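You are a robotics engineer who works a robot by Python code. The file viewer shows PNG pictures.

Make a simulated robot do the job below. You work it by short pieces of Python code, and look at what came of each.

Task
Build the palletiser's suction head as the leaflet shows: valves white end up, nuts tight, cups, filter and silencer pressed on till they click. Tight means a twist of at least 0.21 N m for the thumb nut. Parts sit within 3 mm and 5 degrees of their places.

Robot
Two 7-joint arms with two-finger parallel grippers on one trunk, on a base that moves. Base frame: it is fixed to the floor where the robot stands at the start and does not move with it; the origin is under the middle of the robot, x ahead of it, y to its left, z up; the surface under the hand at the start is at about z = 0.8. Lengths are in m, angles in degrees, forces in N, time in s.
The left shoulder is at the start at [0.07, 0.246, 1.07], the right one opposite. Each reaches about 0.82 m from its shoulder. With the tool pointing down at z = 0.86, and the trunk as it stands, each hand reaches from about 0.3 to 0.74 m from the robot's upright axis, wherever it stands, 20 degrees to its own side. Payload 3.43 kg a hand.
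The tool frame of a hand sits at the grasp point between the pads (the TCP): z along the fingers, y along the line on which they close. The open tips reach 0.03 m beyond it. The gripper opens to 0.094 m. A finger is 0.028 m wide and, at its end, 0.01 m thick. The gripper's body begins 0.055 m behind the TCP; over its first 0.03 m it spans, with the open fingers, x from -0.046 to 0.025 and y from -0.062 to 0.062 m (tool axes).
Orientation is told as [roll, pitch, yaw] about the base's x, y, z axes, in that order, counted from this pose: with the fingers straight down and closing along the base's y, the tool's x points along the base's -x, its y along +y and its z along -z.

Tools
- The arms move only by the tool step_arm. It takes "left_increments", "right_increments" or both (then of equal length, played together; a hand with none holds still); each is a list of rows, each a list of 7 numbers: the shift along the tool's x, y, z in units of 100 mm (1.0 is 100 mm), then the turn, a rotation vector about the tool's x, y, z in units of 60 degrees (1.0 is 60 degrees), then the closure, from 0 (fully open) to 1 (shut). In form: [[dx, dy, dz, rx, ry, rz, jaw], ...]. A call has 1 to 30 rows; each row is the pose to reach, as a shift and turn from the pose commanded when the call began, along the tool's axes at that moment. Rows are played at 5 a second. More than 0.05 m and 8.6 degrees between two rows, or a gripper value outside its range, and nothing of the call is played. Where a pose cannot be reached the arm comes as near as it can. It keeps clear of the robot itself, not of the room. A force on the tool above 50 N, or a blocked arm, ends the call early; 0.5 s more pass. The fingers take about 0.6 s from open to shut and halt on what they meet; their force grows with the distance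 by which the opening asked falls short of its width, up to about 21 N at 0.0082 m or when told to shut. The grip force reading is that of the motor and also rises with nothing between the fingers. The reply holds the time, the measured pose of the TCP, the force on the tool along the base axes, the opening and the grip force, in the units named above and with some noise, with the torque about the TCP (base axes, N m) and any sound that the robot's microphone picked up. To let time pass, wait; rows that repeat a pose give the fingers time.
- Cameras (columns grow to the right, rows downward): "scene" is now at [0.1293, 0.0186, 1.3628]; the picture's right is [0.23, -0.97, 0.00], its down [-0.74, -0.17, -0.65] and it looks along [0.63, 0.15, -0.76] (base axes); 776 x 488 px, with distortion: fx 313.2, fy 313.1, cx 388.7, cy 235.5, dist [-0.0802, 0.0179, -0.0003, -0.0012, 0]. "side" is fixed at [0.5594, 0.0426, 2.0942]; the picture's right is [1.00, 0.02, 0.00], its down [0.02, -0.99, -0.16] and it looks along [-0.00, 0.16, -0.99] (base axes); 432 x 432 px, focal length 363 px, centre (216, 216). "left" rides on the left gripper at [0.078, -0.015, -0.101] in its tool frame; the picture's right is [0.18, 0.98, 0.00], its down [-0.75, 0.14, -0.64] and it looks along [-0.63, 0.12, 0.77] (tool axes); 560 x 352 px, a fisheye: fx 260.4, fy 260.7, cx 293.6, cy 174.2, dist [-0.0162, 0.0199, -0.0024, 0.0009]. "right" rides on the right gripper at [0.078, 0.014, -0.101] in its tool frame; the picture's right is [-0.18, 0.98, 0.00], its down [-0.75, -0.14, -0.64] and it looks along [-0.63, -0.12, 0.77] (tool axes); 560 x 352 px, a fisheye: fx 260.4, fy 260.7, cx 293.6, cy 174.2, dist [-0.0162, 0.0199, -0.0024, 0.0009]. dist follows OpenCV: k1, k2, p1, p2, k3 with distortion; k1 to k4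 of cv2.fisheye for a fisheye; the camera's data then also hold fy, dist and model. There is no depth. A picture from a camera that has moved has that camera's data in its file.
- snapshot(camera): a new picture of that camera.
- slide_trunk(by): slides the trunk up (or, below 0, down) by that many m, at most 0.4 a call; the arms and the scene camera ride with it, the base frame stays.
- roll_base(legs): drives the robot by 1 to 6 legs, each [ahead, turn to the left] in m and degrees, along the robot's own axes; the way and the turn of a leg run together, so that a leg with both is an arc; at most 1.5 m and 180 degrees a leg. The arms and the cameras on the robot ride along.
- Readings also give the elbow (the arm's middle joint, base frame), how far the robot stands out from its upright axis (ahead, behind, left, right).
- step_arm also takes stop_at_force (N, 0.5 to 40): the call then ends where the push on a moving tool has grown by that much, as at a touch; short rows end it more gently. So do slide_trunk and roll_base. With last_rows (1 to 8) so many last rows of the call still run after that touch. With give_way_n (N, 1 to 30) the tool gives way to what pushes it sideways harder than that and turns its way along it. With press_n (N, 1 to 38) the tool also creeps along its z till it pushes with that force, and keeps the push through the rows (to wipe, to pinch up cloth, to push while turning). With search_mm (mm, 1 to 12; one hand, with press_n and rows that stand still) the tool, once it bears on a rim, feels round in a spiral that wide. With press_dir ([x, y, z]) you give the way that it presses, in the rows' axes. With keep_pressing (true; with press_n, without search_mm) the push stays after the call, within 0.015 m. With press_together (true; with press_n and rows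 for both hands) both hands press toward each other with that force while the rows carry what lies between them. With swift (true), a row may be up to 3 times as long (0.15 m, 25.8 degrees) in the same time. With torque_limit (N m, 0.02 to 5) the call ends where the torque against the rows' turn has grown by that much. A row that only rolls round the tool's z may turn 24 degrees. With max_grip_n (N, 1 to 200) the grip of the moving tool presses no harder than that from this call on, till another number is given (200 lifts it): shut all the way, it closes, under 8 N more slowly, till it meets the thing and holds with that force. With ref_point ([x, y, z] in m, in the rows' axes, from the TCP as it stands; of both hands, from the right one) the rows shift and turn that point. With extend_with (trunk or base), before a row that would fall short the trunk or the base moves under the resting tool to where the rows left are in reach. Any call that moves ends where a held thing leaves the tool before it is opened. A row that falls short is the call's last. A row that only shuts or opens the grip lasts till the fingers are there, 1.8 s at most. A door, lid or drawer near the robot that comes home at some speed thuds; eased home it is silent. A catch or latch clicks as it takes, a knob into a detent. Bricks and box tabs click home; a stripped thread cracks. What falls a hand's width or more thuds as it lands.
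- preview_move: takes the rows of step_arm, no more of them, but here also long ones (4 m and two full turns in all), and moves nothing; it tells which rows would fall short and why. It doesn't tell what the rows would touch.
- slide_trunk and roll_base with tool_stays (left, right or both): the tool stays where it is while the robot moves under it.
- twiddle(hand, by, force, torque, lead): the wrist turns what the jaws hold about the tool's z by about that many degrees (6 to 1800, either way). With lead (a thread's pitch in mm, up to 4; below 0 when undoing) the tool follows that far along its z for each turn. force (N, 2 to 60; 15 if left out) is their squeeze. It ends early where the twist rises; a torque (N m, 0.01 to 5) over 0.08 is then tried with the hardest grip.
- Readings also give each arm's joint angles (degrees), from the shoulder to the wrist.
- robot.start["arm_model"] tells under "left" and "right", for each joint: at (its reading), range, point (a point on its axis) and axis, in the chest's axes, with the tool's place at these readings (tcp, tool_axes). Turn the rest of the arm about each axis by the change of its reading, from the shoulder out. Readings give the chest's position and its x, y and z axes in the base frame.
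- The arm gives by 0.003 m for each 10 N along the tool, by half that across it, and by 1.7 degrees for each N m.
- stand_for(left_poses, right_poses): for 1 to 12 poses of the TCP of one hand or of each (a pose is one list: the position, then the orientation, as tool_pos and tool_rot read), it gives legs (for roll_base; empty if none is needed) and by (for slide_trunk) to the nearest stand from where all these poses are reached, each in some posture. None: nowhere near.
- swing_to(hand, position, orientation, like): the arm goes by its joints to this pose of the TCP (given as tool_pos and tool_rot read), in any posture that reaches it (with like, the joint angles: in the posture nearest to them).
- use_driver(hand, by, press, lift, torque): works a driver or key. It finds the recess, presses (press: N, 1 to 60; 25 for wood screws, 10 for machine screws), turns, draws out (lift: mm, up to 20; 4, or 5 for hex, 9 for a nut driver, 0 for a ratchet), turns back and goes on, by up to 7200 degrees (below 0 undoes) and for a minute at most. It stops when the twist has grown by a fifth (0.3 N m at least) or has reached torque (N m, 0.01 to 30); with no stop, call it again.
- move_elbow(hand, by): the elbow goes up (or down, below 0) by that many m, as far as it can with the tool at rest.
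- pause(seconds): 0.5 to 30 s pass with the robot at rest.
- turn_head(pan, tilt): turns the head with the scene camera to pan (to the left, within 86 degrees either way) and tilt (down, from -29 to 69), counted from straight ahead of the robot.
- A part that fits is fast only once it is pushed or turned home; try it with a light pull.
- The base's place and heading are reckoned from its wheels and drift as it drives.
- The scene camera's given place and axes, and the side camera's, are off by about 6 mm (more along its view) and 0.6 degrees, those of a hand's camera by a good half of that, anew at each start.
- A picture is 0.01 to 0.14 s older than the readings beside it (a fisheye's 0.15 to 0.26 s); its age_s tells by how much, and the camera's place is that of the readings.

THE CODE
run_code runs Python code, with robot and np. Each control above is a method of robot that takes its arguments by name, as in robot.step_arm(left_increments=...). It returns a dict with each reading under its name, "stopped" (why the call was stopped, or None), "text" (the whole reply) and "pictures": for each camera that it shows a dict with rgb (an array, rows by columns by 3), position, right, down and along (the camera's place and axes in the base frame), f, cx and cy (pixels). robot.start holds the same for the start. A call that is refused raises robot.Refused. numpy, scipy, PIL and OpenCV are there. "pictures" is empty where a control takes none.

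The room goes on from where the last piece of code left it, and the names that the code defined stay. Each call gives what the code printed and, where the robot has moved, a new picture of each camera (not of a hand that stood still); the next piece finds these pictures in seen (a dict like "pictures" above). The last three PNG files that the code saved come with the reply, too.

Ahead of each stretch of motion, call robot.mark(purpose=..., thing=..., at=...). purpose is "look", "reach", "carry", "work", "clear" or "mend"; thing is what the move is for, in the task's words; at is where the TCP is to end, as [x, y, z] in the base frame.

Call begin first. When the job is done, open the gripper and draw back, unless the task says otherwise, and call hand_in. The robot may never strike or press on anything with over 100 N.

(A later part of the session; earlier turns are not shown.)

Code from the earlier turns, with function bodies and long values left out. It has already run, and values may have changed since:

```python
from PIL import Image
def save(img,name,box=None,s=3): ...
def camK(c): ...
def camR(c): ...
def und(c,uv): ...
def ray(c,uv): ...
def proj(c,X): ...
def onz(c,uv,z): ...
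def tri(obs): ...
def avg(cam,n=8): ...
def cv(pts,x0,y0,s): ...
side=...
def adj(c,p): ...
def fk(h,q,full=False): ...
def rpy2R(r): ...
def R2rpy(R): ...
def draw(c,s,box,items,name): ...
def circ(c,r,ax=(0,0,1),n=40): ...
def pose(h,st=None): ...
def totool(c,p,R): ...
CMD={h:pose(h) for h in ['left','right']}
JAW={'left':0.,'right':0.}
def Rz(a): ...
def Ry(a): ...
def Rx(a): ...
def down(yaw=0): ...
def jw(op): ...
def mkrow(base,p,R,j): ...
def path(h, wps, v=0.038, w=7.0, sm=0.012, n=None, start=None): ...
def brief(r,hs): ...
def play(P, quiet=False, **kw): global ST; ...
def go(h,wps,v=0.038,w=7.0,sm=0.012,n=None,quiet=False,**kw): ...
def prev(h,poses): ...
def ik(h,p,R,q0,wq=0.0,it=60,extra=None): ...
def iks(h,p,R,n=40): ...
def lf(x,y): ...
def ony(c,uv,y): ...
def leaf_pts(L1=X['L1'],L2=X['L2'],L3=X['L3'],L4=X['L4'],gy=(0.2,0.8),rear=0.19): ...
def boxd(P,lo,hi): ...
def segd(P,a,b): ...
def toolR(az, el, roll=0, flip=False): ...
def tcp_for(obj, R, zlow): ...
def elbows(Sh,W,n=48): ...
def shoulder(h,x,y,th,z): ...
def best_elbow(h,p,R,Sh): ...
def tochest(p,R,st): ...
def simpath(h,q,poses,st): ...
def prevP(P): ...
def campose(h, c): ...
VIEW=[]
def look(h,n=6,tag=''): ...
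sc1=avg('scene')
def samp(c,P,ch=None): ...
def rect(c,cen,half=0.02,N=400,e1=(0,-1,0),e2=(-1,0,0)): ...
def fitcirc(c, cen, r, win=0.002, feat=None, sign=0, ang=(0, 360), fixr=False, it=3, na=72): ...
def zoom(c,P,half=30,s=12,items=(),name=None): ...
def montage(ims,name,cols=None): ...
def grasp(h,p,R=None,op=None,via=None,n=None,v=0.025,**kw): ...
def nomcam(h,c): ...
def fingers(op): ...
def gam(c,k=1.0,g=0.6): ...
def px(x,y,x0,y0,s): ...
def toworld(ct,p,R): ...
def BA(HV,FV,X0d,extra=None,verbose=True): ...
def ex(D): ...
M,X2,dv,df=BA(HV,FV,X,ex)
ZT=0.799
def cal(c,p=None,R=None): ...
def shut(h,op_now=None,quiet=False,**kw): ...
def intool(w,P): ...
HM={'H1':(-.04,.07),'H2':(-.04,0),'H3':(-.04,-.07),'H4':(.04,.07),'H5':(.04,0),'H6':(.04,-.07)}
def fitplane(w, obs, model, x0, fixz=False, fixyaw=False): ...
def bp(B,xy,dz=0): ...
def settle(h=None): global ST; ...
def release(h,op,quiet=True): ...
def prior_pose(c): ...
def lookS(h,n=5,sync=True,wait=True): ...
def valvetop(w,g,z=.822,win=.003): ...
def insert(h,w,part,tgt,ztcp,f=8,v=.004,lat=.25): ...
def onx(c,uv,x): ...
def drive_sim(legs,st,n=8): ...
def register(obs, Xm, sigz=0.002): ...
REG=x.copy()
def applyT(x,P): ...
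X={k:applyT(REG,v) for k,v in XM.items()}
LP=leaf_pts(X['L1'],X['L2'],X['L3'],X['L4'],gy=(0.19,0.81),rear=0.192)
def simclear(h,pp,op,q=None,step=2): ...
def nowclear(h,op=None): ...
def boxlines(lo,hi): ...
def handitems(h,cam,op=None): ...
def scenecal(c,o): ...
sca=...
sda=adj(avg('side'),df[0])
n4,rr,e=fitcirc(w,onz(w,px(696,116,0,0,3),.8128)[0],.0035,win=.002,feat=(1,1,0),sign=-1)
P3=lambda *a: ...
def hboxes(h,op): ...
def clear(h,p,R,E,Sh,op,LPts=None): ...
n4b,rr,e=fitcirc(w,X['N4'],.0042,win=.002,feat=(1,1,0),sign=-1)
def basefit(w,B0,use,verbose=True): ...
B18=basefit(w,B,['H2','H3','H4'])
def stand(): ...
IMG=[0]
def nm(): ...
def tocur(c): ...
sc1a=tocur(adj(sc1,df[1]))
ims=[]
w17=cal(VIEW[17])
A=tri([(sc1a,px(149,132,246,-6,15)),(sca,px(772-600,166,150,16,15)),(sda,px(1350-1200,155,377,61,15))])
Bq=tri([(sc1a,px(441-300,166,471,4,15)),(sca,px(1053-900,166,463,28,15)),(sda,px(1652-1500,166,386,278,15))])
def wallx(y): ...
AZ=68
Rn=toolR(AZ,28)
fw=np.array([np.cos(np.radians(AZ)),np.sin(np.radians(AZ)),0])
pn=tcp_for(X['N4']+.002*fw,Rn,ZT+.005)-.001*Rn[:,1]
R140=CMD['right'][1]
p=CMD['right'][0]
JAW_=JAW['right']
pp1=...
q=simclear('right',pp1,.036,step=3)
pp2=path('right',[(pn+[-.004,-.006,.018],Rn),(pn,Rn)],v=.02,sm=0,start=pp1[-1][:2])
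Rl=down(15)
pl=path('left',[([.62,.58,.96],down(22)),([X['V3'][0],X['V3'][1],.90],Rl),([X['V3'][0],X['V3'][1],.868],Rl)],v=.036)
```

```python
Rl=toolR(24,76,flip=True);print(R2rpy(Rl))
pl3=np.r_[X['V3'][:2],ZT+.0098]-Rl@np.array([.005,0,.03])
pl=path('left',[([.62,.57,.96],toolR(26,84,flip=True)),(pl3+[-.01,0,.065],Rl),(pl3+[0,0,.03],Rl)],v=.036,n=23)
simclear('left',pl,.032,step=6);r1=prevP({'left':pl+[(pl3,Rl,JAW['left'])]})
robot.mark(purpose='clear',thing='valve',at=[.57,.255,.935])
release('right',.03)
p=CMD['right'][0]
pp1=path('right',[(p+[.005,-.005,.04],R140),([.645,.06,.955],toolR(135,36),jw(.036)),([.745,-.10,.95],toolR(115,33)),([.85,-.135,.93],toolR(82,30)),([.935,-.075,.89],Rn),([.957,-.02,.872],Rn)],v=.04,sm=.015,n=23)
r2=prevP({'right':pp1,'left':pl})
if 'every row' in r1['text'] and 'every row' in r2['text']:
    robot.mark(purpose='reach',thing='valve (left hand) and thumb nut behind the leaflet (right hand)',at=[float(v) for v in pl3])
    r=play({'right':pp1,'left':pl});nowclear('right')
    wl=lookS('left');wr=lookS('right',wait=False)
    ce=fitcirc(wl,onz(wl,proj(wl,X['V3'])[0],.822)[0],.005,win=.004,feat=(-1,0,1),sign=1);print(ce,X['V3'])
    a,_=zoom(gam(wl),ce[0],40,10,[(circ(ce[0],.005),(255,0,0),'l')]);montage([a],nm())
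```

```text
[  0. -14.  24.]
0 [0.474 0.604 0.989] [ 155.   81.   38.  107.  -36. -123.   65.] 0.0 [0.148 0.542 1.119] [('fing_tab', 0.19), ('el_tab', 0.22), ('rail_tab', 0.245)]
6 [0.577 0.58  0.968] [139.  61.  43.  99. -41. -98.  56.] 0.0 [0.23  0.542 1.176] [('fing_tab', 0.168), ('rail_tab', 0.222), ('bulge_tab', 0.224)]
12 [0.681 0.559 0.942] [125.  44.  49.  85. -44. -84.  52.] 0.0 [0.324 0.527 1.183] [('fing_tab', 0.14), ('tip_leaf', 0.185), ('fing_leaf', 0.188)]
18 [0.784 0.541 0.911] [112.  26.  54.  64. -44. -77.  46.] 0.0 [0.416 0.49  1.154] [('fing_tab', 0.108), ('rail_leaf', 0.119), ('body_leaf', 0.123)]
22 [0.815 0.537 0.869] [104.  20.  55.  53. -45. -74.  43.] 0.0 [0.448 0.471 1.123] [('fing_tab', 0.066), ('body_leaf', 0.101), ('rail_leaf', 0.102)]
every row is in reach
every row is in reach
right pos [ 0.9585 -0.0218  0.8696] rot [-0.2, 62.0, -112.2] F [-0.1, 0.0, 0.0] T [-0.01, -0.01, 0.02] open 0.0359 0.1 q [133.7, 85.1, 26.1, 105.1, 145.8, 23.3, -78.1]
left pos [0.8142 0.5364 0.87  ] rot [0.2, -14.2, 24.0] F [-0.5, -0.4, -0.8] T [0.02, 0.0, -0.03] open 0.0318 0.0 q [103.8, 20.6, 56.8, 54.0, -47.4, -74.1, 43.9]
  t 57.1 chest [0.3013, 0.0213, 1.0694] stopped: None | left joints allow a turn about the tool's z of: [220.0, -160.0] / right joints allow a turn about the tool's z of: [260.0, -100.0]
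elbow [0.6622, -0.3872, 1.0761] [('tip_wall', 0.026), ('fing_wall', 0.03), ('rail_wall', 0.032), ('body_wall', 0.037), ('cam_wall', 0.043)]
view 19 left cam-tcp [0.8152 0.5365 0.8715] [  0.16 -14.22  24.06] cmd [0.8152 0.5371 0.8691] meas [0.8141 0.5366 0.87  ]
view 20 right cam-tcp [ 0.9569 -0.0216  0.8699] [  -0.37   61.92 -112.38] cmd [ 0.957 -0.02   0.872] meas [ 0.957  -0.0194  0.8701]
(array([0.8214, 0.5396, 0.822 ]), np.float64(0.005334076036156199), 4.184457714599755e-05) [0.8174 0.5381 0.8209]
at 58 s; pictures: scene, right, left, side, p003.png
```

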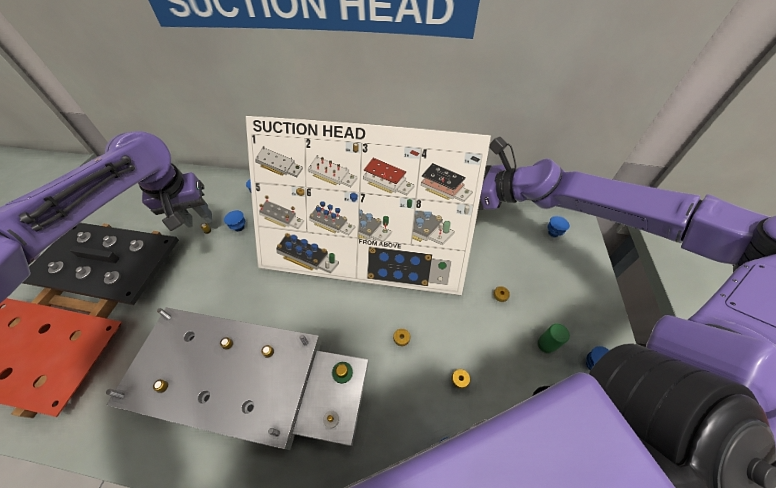

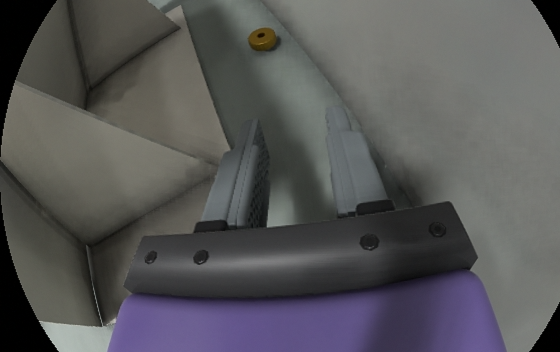

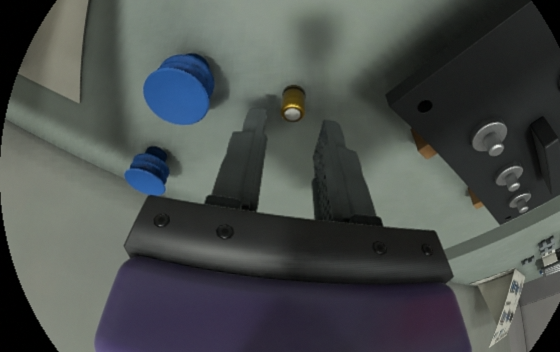

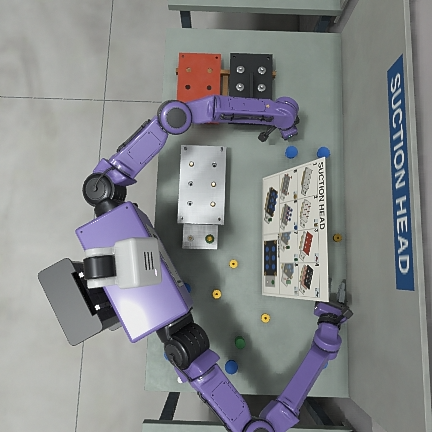

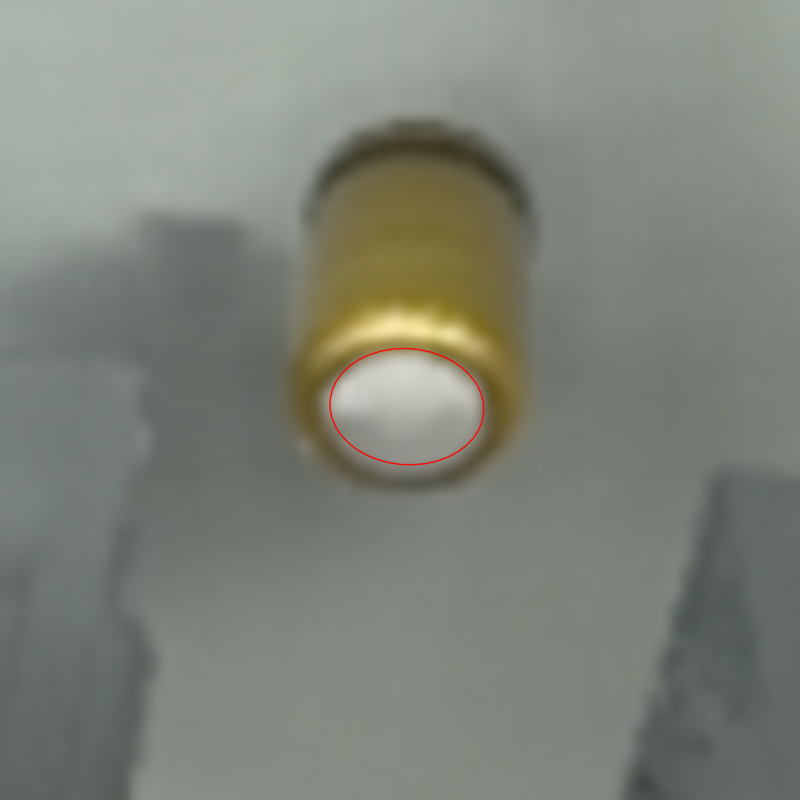

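```python
v3p=ce[0].copy()
pl3=np.r_[v3p[:2],ZT+.0105]-Rl@np.array([.005,0,.03])
robot.mark(purpose='reach',thing='valve',at=[float(v) for v in pl3])
r=go('left',[(pl3,Rl)],v=.02)
r=shut('left')
w=lookS('left',wait=False)
ce,rr,e=fitcirc(w,v3p,0.005,win=.003,feat=(0,0,1),sign=1,ang=(20,220),fixr=True);print(ce,e)
ce2,rr,e=fitcirc(w,ce,0.0052,win=.0015,feat=(-1,0,1),sign=1,ang=(20,220),fixr=True);print(ce2,e)
ce=(ce+ce2)/2;vin=intool(w,ce);print(vin, tri([(wl,proj(wl,v3p)[0]),(w,proj(w,ce)[0])]))
a,_=zoom(gam(w),ce,40,10,[(circ(ce,.005),(255,0,0),'l'),(circ(ce-[0,0,.02],.008),(0,255,0),'l')]);montage([a],nm())
for az in [0,-20,-40]:
    R=Rz(az-24)@Rl;tgt=bp(B18,HM['H4']);ph=tgt+[0,0,.028]-R@vin;p=CMD['left'][0]
    pp=path('left',[(p+[-.005,0,.05],Rl),([.68,.48,.945],Rz((az-24)*.6)@Rl),(ph+[0,0,.03],R),(ph,R)],v=.038,sm=.012)
    print(az);simclear('left',pp,.016,step=30);prevP({'left':pp+[(ph-[0,0,.015],R,1.)]})
```

```text
left pos [0.82   0.5391 0.839 ] rot [-0.2, -14.0, 24.0] F [-0.3, 0.1, 0.4] T [0.01, 0.03, 0.0] open 0.0318 0.1 q [99.8, 18.4, 56.4, 49.3, -47.2, -71.5, 40.9]
  t 58.9 chest [0.3014, 0.0216, 1.0694] stopped: None | left joints allow a turn about the tool's z of: [220.0, -140.0]
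left pos [0.8197 0.5387 0.8393] rot [-0.4, -14.1, 24.1] F [0.0, -0.6, 1.0] T [0.04, 0.01, 0.0] open 0.0148 18.6 q [99.9, 18.4, 56.3, 49.5, -47.2, -71.5, 41.0]
  t 60.1 chest [0.3013, 0.0215, 1.0694] stopped: None | left joints allow a turn about the tool's z of: [220.0, -140.0]
view 21 left cam-tcp [0.8205 0.5397 0.8402] [ -0.29 -13.92  24.17] cmd [0.8192 0.5387 0.8398] meas [0.8197 0.5387 0.8393]
[0.8223 0.5405 0.822 ] 6.739697462874574e-05
[0.8214 0.5403 0.822 ] 0.00013548643248041813
[0.0023 0.0005 0.0177] (array([0.8185, 0.5381, 0.8258]), array([ 0.4,  0. , -0.3, -0. ]))
0
0 [0.819 0.539 0.852] [101.  19.  56.  50. -47. -73.  41.] 0.0 [0.453 0.468 1.109] [('fing_tab', 0.049), ('rail_tab', 0.1), ('body_leaf', 0.102)]
11 [0.556 0.41  0.91 ] [137.  67.  46. 134. -63. -79.  54.] 0.0 [0.209 0.548 1.151] [('fing_tab', 0.107), ('rail_tab', 0.158), ('bulge_tab', 0.164)]
every row is in reach
-20
0 [0.819 0.539 0.852] [101.  19.  56.  50. -47. -73.  41.] 0.0 [0.453 0.468 1.109] [('fing_tab', 0.049), ('rail_tab', 0.1), ('body_leaf', 0.102)]
11 [0.556 0.41  0.91 ] [130.  71.  52. 132. -59. -81.  31.] 0.0 [0.204 0.552 1.133] [('fing_tab', 0.107), ('rail_tab', 0.158), ('bulge_tab', 0.164)]
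every row is in reach
-40
0 [0.819 0.539 0.852] [101.  19.  56.  50. -47. -73.  41.] 0.0 [0.453 0.468 1.109] [('fing_tab', 0.049), ('rail_tab', 0.1), ('body_leaf', 0.102)]
12 [0.556 0.411 0.91 ] [124.  71.  58. 129. -53. -84.   8.] 0.0 [0.206 0.555 1.122] [('fing_tab', 0.107), ('rail_tab', 0.158), ('bulge_tab', 0.164)]
every row is in reach
at 60 s; pictures: scene, left, side, p004.png
```

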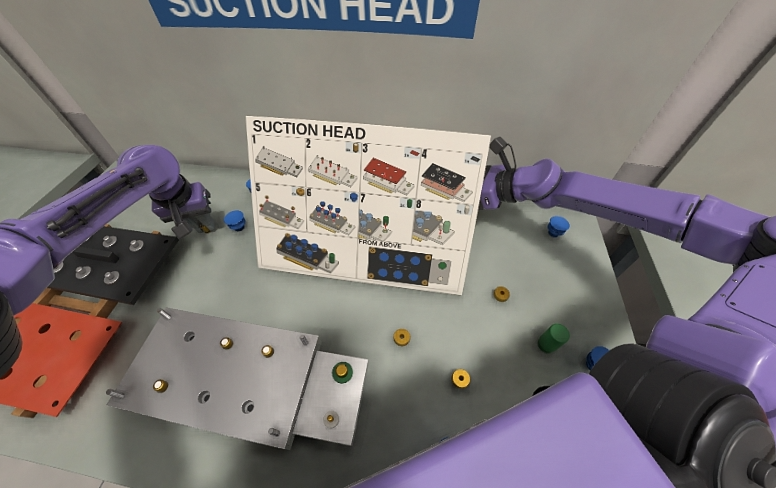

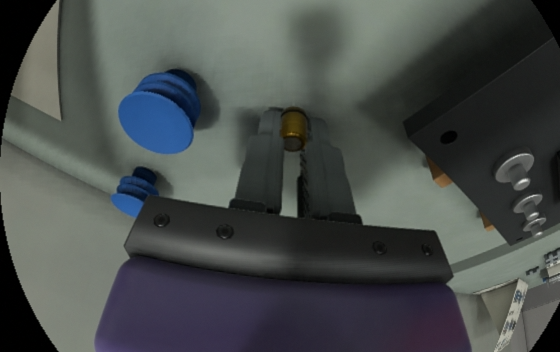

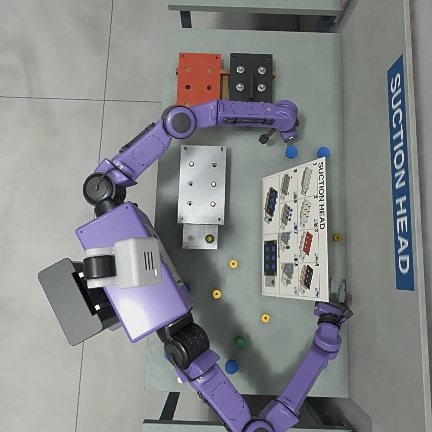

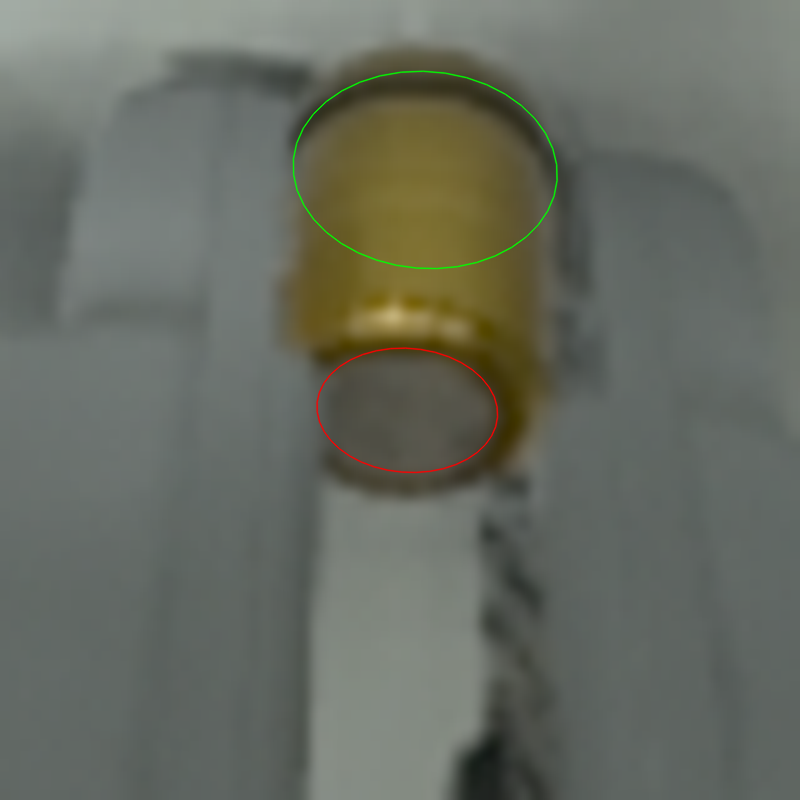

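```python
VZ=.8235;VH=.024
ce=onz(w,proj(w,ce)[0],VZ)[0];vin=intool(w,ce);Rg=w['R'].copy()
R=Rz(-10-24)@Rg;tgt=bp(B18,HM['H4']);ph=tgt+[0,0,VH+.005]-R@vin;p=CMD['left'][0]
robot.mark(purpose='carry',thing='valve',at=[float(v) for v in ph])
r=go('left',[(p+[-.005,0,.05],Rg),([.68,.44,.95],Rz(-20)@Rg),(ph+[0.01,0,.035],R),(ph,R)],v=.038,sm=.012)
w=lookS('left')
save(gam(w,1,.8)['rgb'],nm(),None,3)
```

```text
left pos [0.5565 0.4093 0.9095] rot [0.0, -13.8, -10.2] F [0.2, 0.1, -0.5] T [-0.03, 0.01, -0.02] open 0.0148 18.4 q [132.6, 68.6, 50.3, 132.6, -60.6, -80.4, 42.9]
  t 63.0 chest [0.3015, 0.021, 1.0678] stopped: None | left joints allow a turn about the tool's z of: [220.0, -240.0]
view 22 left cam-tcp [0.5591 0.4096 0.9101] [ -0.14 -13.68 -10.05] cmd [0.5574 0.4101 0.9094] meas [0.5563 0.4095 0.9092]
at 64 s; pictures: scene, left, side, p005.png
```

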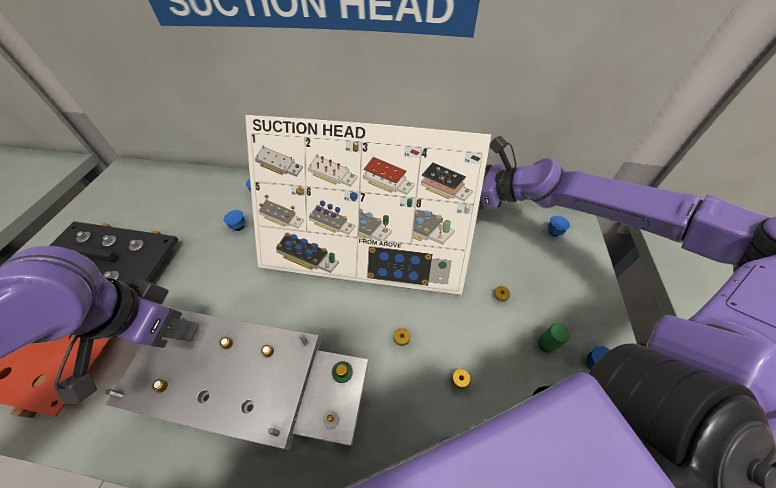

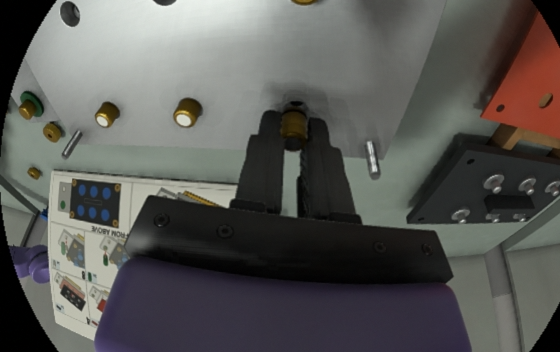

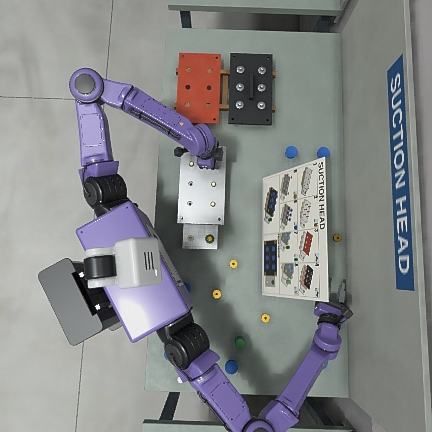

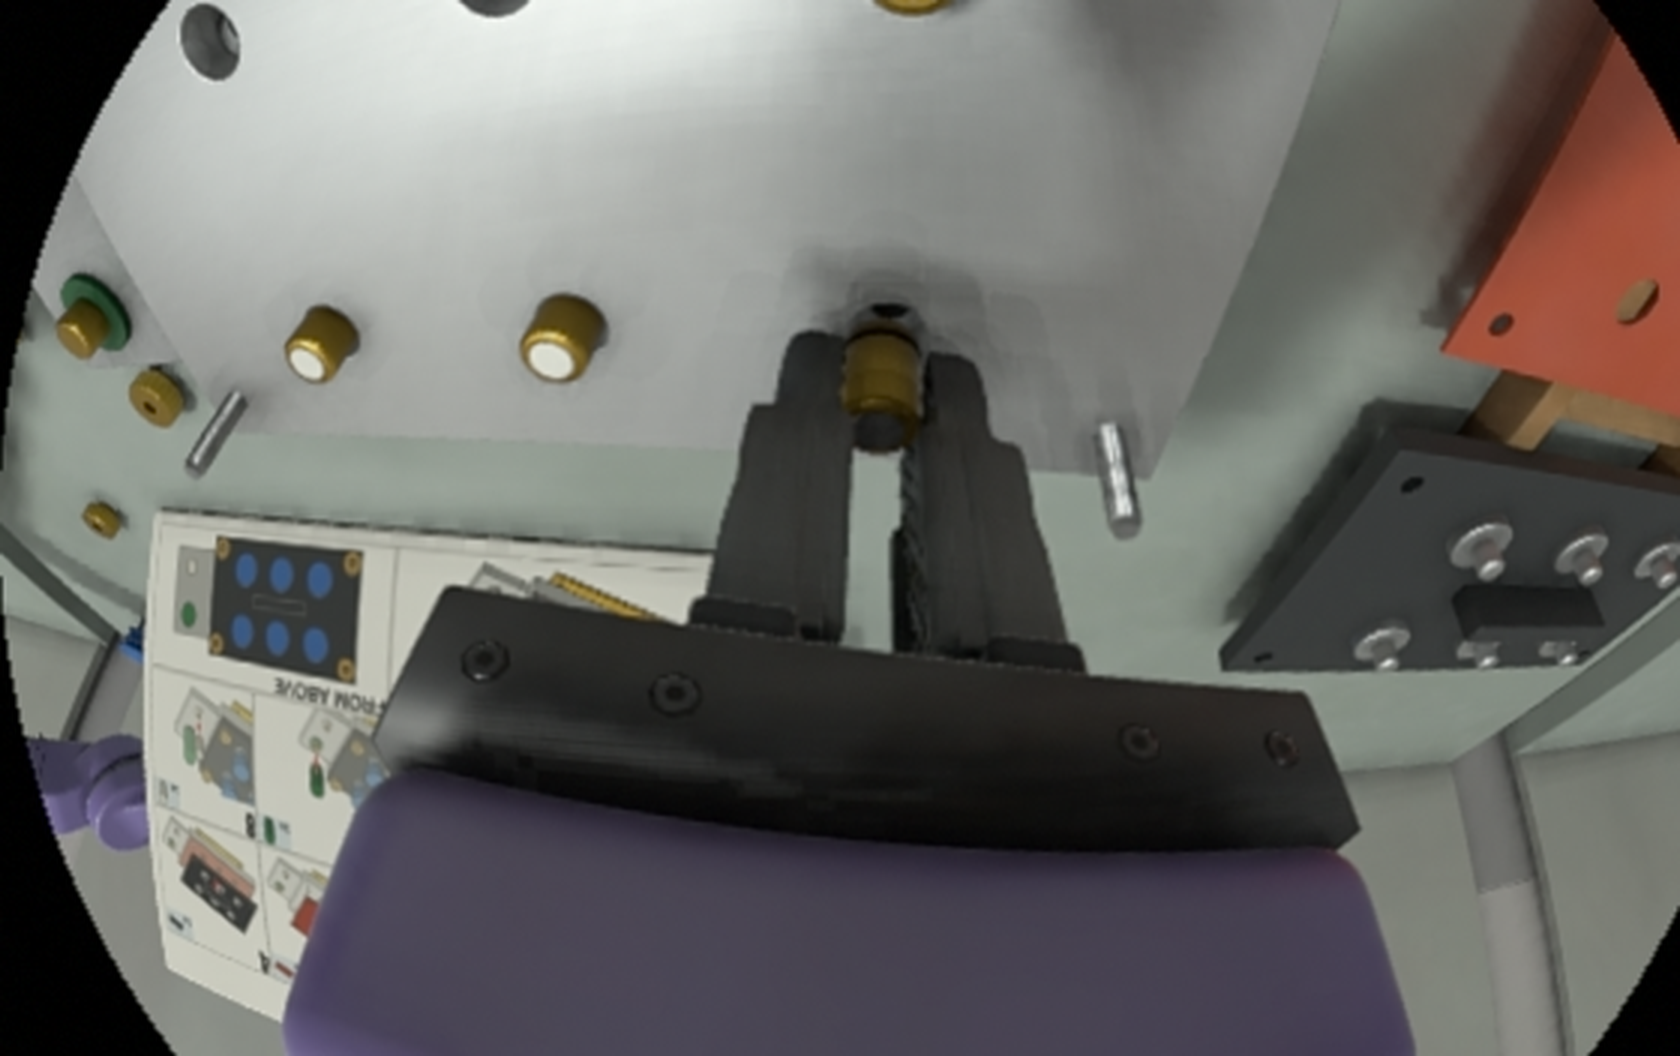

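```python
obs={}
obs['H3']=fitcirc(w,onz(w,px(211,41,0,0,3),.8642)[0],.0087,win=.002)[0]
obs['H4'],rr,e=fitcirc(w,bp(B18,HM['H4']),.0087,win=.0025,ang=(110,240),fixr=True,feat=(1,1,1),sign=-1)
obs['H5'],rr,e=fitcirc(w,bp(B18,HM['H5']),.0087,win=.0025,ang=(60,220),fixr=True,feat=(1,1,1),sign=-1)
obs['B2']=onz(w,px(1150,479,0,0,3),.8642)[0]
mdl=dict(HM);mdl['B2']=(.08,.14)
print(obs)
B22,rs=fitplane(w,obs,mdl,B18);print(B22,rs)
for n in ['H5','H6']:
    t=valvetop(w,bp(B22,HM[n],.013),B22[2]+.013);print(n,t,bp(B22,HM[n]))
tgt=bp(B22,HM['H4']);part=w['tcp']+w['R']@vin;print(tgt,part)
a,_=zoom(gam(w,1.5,.7),tgt,30,14,[(circ(tgt,.0087),(255,0,0),'l'),(circ(part,.005),(0,255,0),'l'),(circ(part-[0,0,.020],.008),(0,255,0),'l')])
b,_=zoom(gam(w,1.5,.7),tgt,30,14);montage([a,b],nm())
```

```text
{'H3': array([0.475 , 0.2737, 0.8642]), 'H4': array([0.5602, 0.4104, 0.8642]), 'H5': array([0.5574, 0.3406, 0.8642]), 'B2': array([0.6017, 0.4785, 0.8642])}
[ 0.5176  0.3419  0.8639 -2.0635] [ 0.07  0.08 -0.07 -0.4   0.01  0.    0.05  0.41]
valve [0.5569 0.3402 0.8769] 0.00493 7e-05
H5 [0.5569 0.3402 0.8769] [0.5576 0.3404 0.8639]
valve [0.5544 0.2702 0.8769] 0.00495 6e-05
H6 [0.5544 0.2702 0.8769] [0.5551 0.2705 0.8639]
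[0.5601 0.4104 0.8639] [0.5582 0.4098 0.8934]
at 64 s; pictures: p006.png
```

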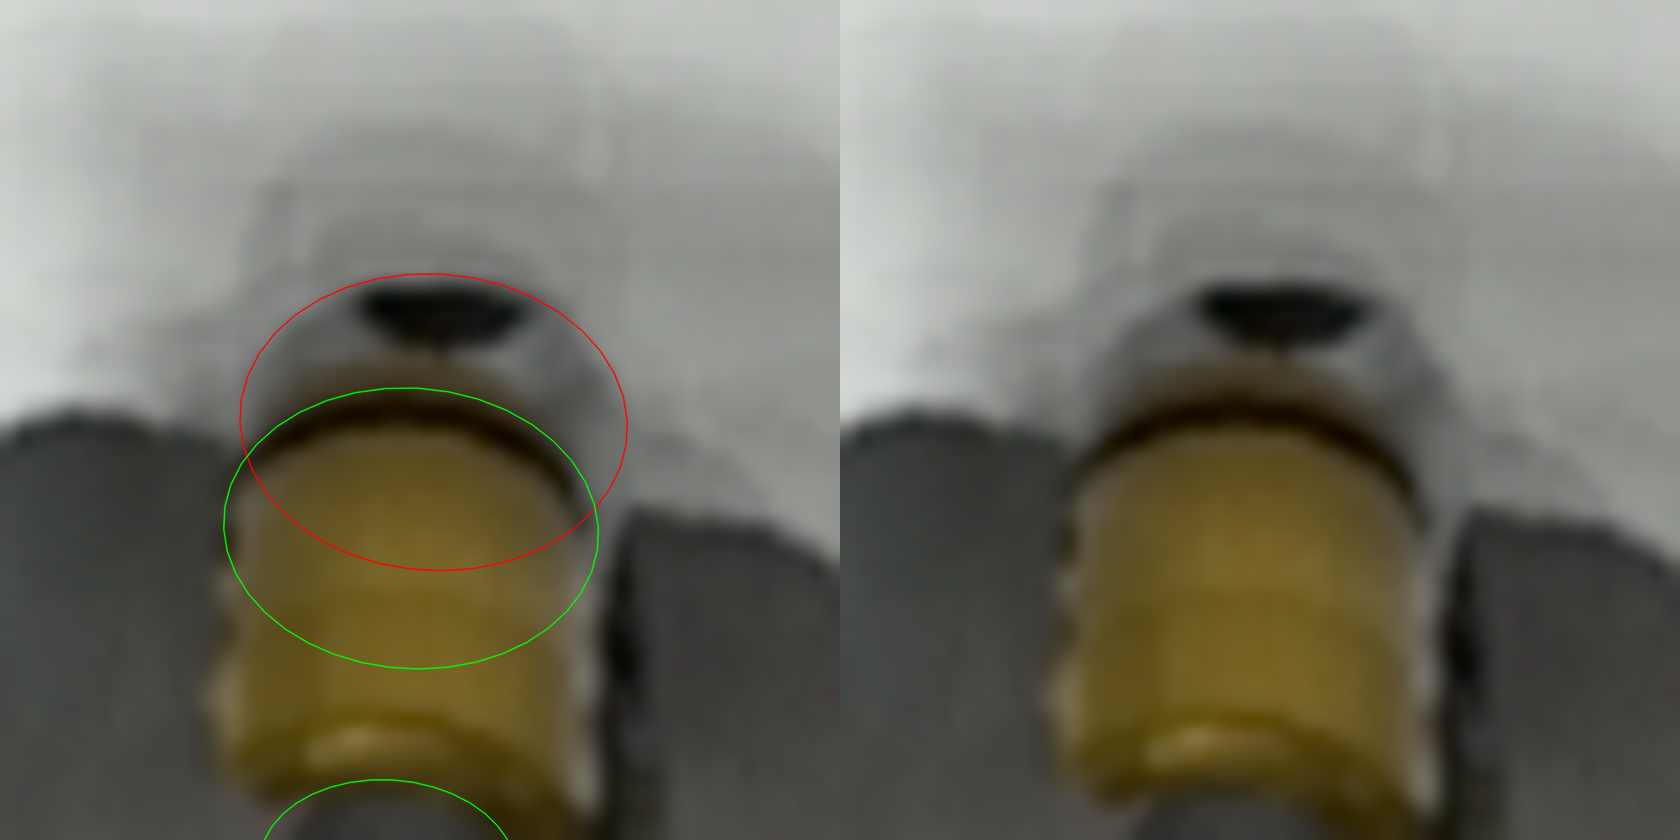

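```python
r=insert('left',w,part+[.0003,0,0],tgt,tgt[2]+.0335,lat=.2)
if not r['stopped']:
    robot.mark(purpose='clear',thing='valve',at=[.52,.47,.97])
    release('left',.03)
    p=CMD['left'][0]
    r=go('left',[(p+[-.005,0,.045],),([.51,.50,.98],down(0),jw(.032))],v=.036)
    s=avg('scene',3);save(s['rgb'],nm(),(90,290,390,460),5)
```

```text
shift [0.0016 0.0006] -0.012283997553499515
left pos [0.5597 0.4111 0.8972] rot [0.0, -13.8, -10.2] F [1.8, 1.0, 2.0] T [-0.04, 0.0, -0.04] open 0.0148 18.6 q [131.1, 68.3, 49.5, 132.2, -63.0, -78.5, 42.4]
  t 64.8 chest [0.3014, 0.0209, 1.0678] stopped: None | left joints allow a turn about the tool's z of: [220.0, -240.0]
left pos [0.511  0.5001 0.9801] rot [-0.2, 0.2, 0.0] F [-0.4, -0.5, -0.7] T [0.01, -0.02, 0.01] open 0.0315 0.1 q [146.0, 72.4, 46.6, 119.5, -34.4, -113.2, 49.4]
  t 67.4 chest [0.3015, 0.0211, 1.0682] stopped: None | left joints allow a turn about the tool's z of: [230.0, -140.0]
at 67 s; pictures: scene, left, side, p007.png
```

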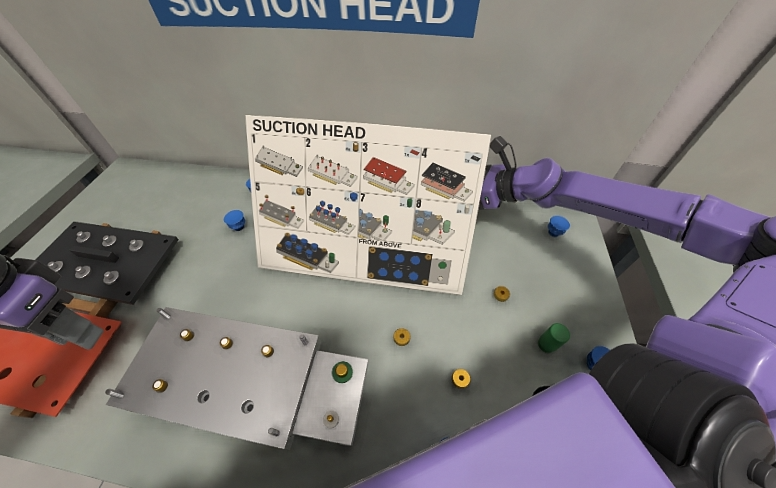

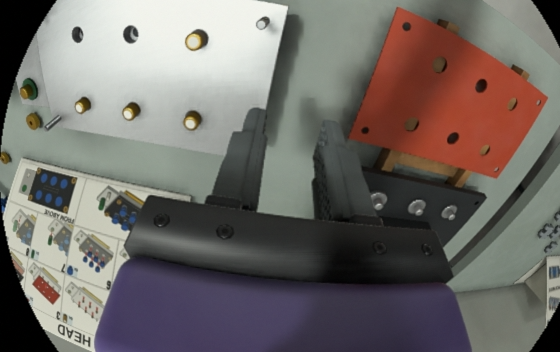

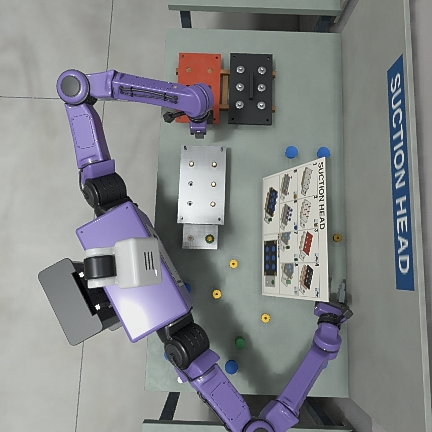

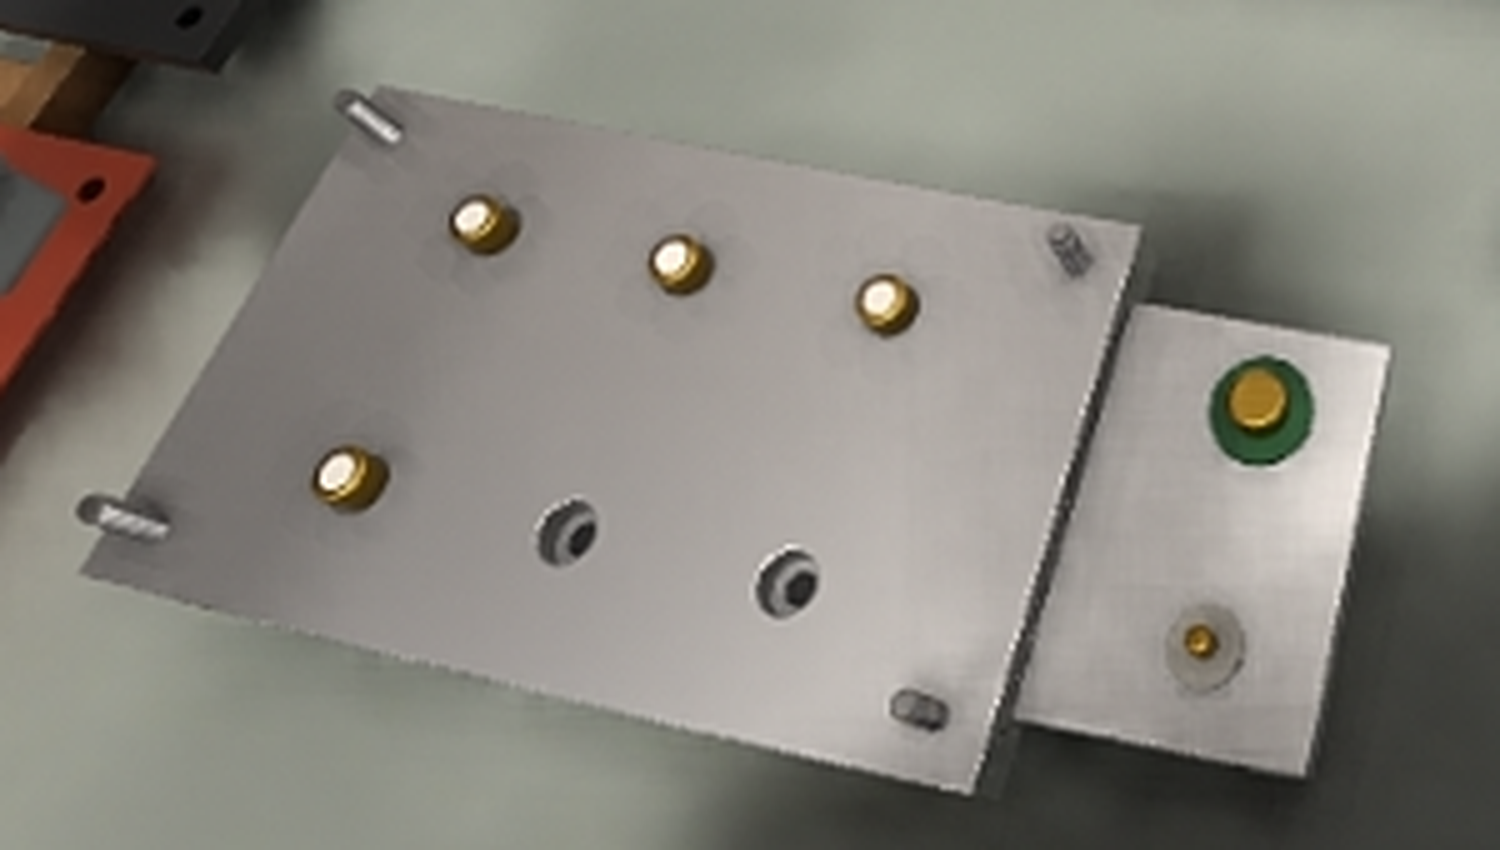

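```python
robot.mark(purpose='reach',thing='thumb nut behind the leaflet',at=[float(v) for v in pn])
r=robot.move_elbow(hand='right',by=-0.075);ST=r;brief(r,['right']);nowclear('right')
wl=lookS('left',wait=False);w=lookS('right')
n4c,rr,e=fitcirc(w,X['N4'],.0042,win=.003,feat=(1,1,0),sign=-1);print('nut hole',n4c,rr,e)
w15=cal(VIEW[15]);sdn=proj(sda,onz(sda,side['N4'],.8128)[0])[0]
print(tri([(w15,proj(w15,n4)[0]),(w17,proj(w17,n4b)[0]),(w,proj(w,n4c)[0])]),tri([(w15,proj(w15,n4)[0]),(w17,proj(w17,n4b)[0]),(w,proj(w,n4c)[0]),(sda,side['N4'])]))
items=[(LP,(255,0,0),'p')]
draw(gam(w,1.2,.8),3,(0,0,560,352),[(LP[-220:][:22],(255,0,0),'l'),(LP[-110:][:22],(255,0,0),'l'),(np.array([[wallx(y),y,ZT] for y in np.linspace(-.1,.4,20)]),(0,255,0),'l'),(np.linspace(X['L2'],X['L4'],20),(0,0,255),'l')],nm())
```

```text
right pos [ 0.9571 -0.0192  0.8704] rot [-0.1, 61.9, -112.2] F [0.6, -0.3, 0.1] T [-0.01, 0.02, -0.03] open 0.0359 0.1 q [110.3, 87.3, 51.6, 105.4, 137.0, 24.9, -71.7]
  t 70.7 chest [0.3003, 0.0227, 1.0675] stopped: None | right hand out of reach, approached as far as the arm can: row 1
elbow [0.6558, -0.3906, 1.0632] [('tip_wall', 0.027), ('fing_wall', 0.031), ('rail_wall', 0.033), ('body_wall', 0.039), ('cam_wall', 0.045)]
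view 23 left cam-tcp [0.5129 0.5015 0.9809] [-0.18  0.19 -0.01] cmd [0.51 0.5  0.98] meas [0.5109 0.5    0.98  ]
view 24 right cam-tcp [ 0.957  -0.0212  0.8702] [  -0.37   61.93 -112.38] cmd [ 0.957  -0.0205  0.87  ] meas [ 0.9571 -0.0192  0.8703]
nut hole [0.9977 0.1619 0.8128] 0.004113622913418804 0.00010337315389667962
(array([0.9946, 0.1487, 0.8221]), array([ 0.5, -0.6, -0.2,  0.1, -0.3,  0.5])) (array([0.9957, 0.1551, 0.8167]), array([-0.1, -0.9, -0. , -0.1, -0.2,  1. ,  0.4,  0.4]))
at 71 s; pictures: scene, side, p008.png
```

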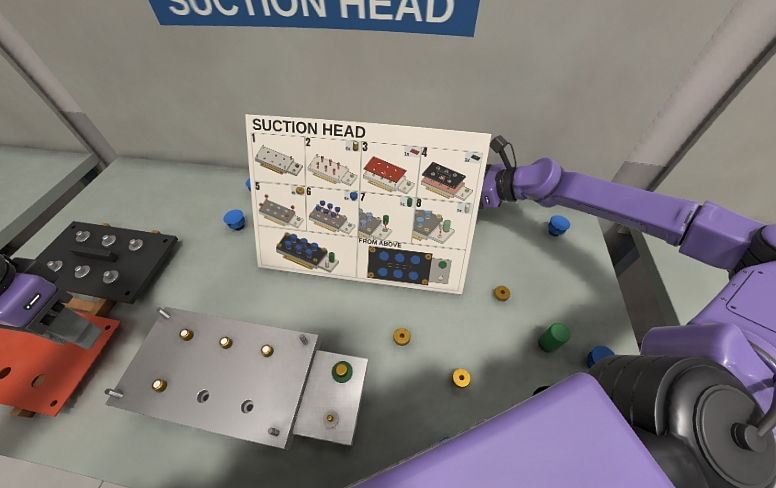

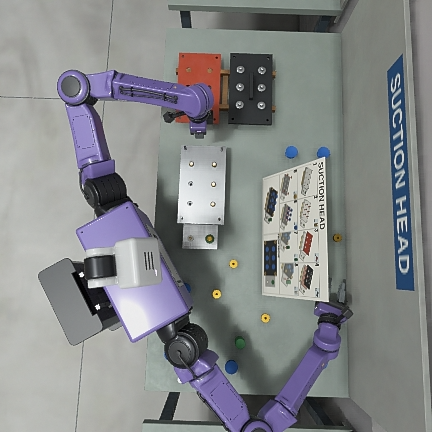

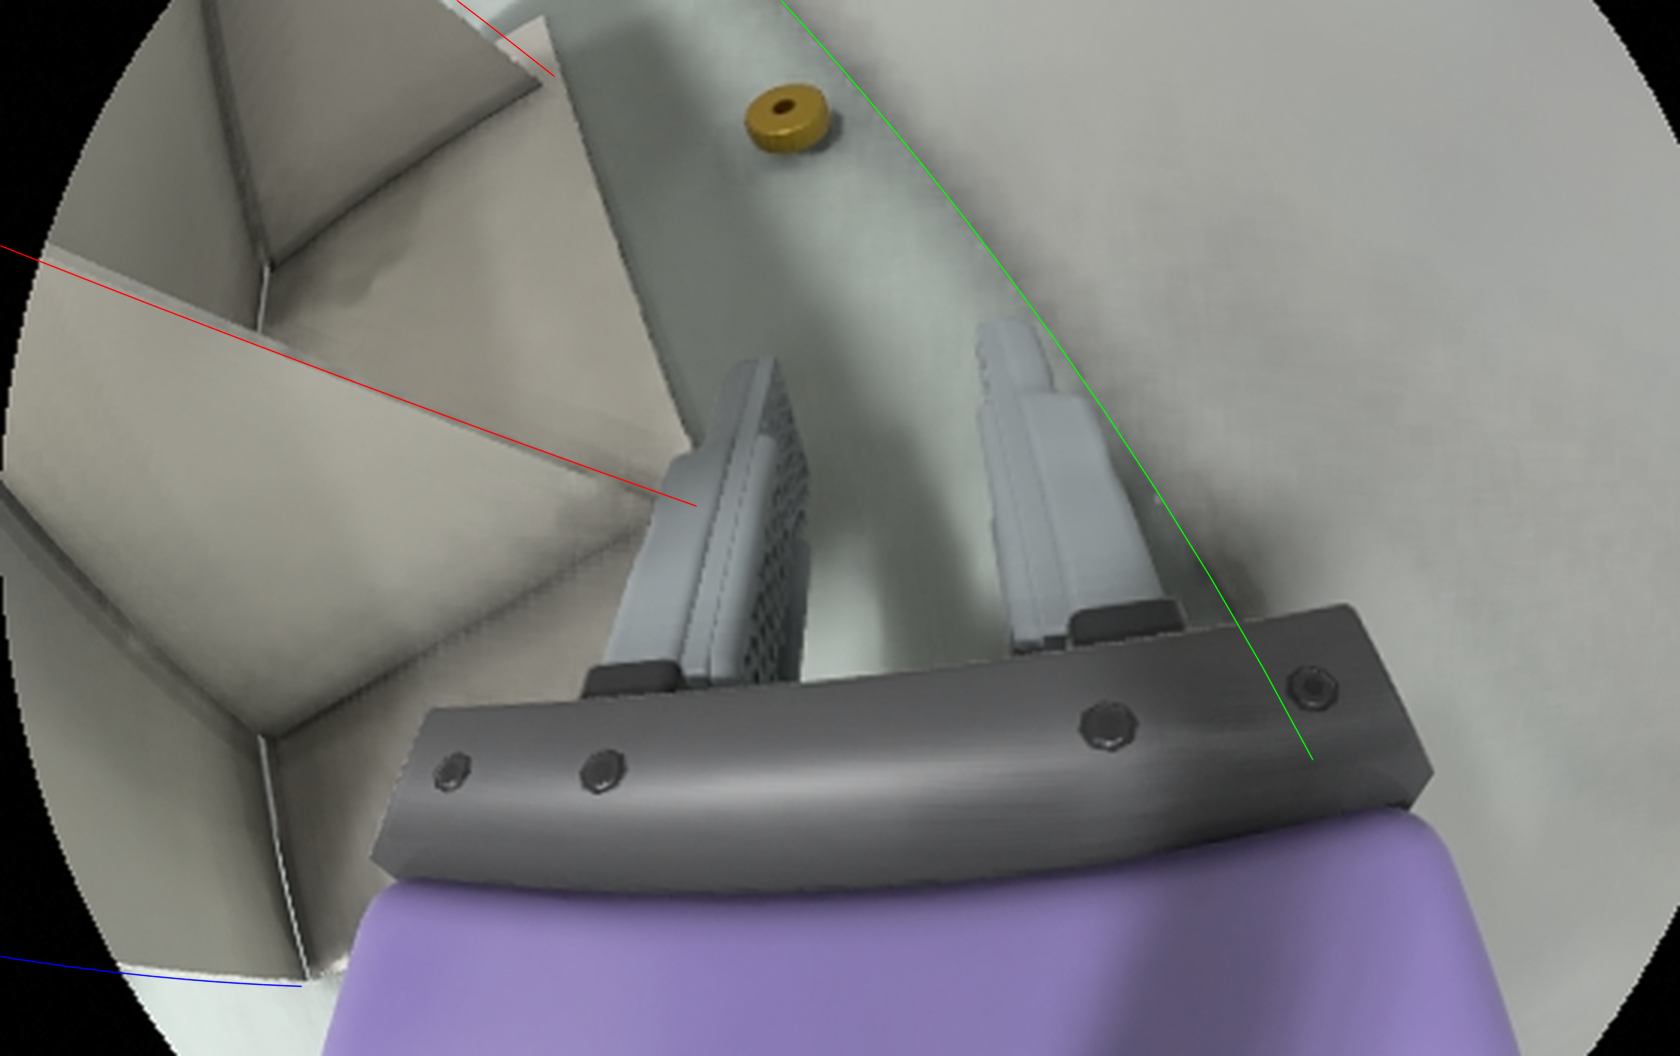

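```python
X['N4']=np.array([.9957,.1555,.816])
pn=tcp_for(X['N4']+.002*fw,Rn,ZT+.0065)-.001*Rn[:,1];print(pn)
ppre=pn+[-.005,-.012,.020]
pp=path('right',[([.974,.05,.865],Rn),(ppre,Rn)],v=.022,sm=.01)
q=simclear('right',pp,.036,step=1);prevP({'right':pp+[(pn,Rn,JAW['right'])]})
```

```text
[0.9877 0.1384 0.8302]
0 [ 0.959 -0.014  0.87 ] [110.  86.  52. 105. 138.  24. -72.] 0.0 [ 0.663 -0.386  1.066] [('tip_wall', 0.026), ('fing_wall', 0.03), ('rail_wall', 0.032)]
1 [0.963 0.004 0.868] [109.  82.  52. 104. 141.  21. -71.] 0.0 [ 0.676 -0.375  1.071] [('tip_wall', 0.022), ('fing_wall', 0.026), ('rail_wall', 0.028)]
2 [0.968 0.024 0.867] [107.  78.  52. 102. 144.  18. -71.] 0.0 [ 0.69  -0.361  1.075] [('tip_wall', 0.018), ('fing_wall', 0.022), ('rail_wall', 0.025)]
3 [0.972 0.043 0.865] [106.  74.  54. 101. 147.  16. -71.] 0.0 [ 0.703 -0.347  1.078] [('tip_wall', 0.015), ('fing_wall', 0.018), ('rail_wall', 0.021)]
4 [0.975 0.063 0.862] [104.  70.  55.  99. 149.  14. -70.] 0.0 [ 0.714 -0.332  1.08 ] [('tip_wall', 0.012), ('fing_wall', 0.016), ('rail_wall', 0.018)]
5 [0.978 0.082 0.859] [102.  67.  56.  97. 151.  12. -69.] 0.0 [ 0.725 -0.317  1.08 ] [('tip_wall', 0.011), ('fing_wall', 0.014), ('rail_leaf', 0.014)]
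6 [0.98  0.102 0.855] [100.  63.  57.  95. 152.  10. -68.] 0.0 [ 0.735 -0.301  1.079] [('tip_wall', 0.009), ('body_leaf', 0.01), ('fing_wall', 0.013)]
7 [0.982 0.12  0.851] [ 99.  60.  58.  93. 153.   9. -67.] 0.0 [ 0.742 -0.286  1.078] [('tip_wall', 0.008), ('body_leaf', 0.01), ('fing_wall', 0.011)]
8 [0.983 0.126 0.85 ] [ 99.  59.  58.  93. 153.   8. -67.] 0.0 [ 0.745 -0.28   1.078] [('tip_wall', 0.007), ('fing_wall', 0.011), ('rail_wall', 0.013)]
every row is in reach
at 71 s; pictures: scene, side
```

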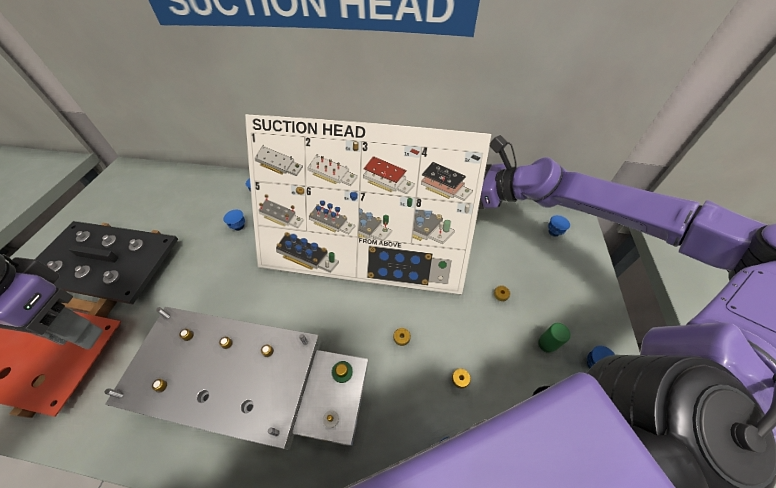

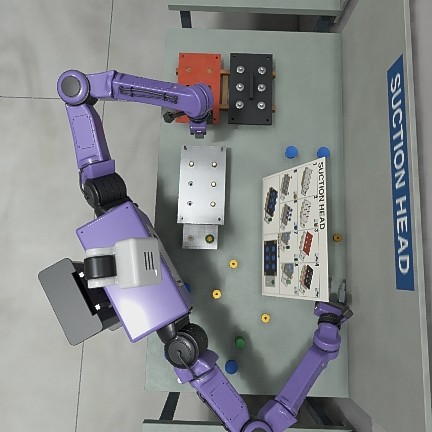

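```python
r=play({'right':pp},stop_at_force=4);nowclear('right')
w=lookS('right')
n4d,rr,e=fitcirc(w,X['N4'],.0042,win=.003,feat=(1,1,0),sign=-1);print('nut hole',n4d,rr,e)
n4e,rr,e=fitcirc(w,n4d,.0142,win=.002,feat=(1,0,-1),sign=1,ang=(-30,140));print('nut',n4e,rr,e)
w24=cal(VIEW[24]);print(tri([(w15,proj(w15,n4)[0]),(w17,proj(w17,n4b)[0]),(w24,proj(w24,n4c)[0]),(w,proj(w,n4d)[0])]))
draw(gam(w,1.1,.8),6,(170,40,430,230),[(circ(n4e,rr),(255,0,0),'l'),(np.array([[wallx(y),y,ZT] for y in np.linspace(-.1,.4,40)]),(0,255,0),'l')],nm())
s=avg('scene',3);save(s['rgb'],nm(),(420,90,660,260),5)
```

```text
right pos [0.9824 0.1274 0.8515] rot [-0.3, 61.8, -112.2] F [0.2, -0.8, 0.3] T [-0.01, -0.04, 0.01] open 0.0359 0.1 q [97.3, 59.4, 60.1, 92.9, 144.5, 8.8, -59.1]
  t 77.7 chest [0.3004, 0.0228, 1.0673] stopped: None | right joints allow a turn about the tool's z of: [250.0, -140.0]
elbow [0.7443, -0.2864, 1.0729] [('tip_wall', 0.008), ('fing_wall', 0.011), ('rail_wall', 0.014), ('body_leaf', 0.016), ('bulge_leaf', 0.017)]
view 25 right cam-tcp [0.9812 0.1269 0.8498] [  -0.5    62.   -112.38] cmd [0.9827 0.1264 0.8502] meas [0.9825 0.1274 0.8514]
nut hole [0.9961 0.1574 0.816 ] 0.004271167560315563 0.0001007015465581509
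nut [0.9959 0.1567 0.816 ] 0.014338628275572867 4.5672882026547834e-05
(array([0.9963, 0.1582, 0.8142]), array([-0.4, -1. ,  0. , -0.4, -0.2,  1.2,  0.1,  0.2]))
at 78 s; pictures: scene, right, side, p009.png, p010.png
```

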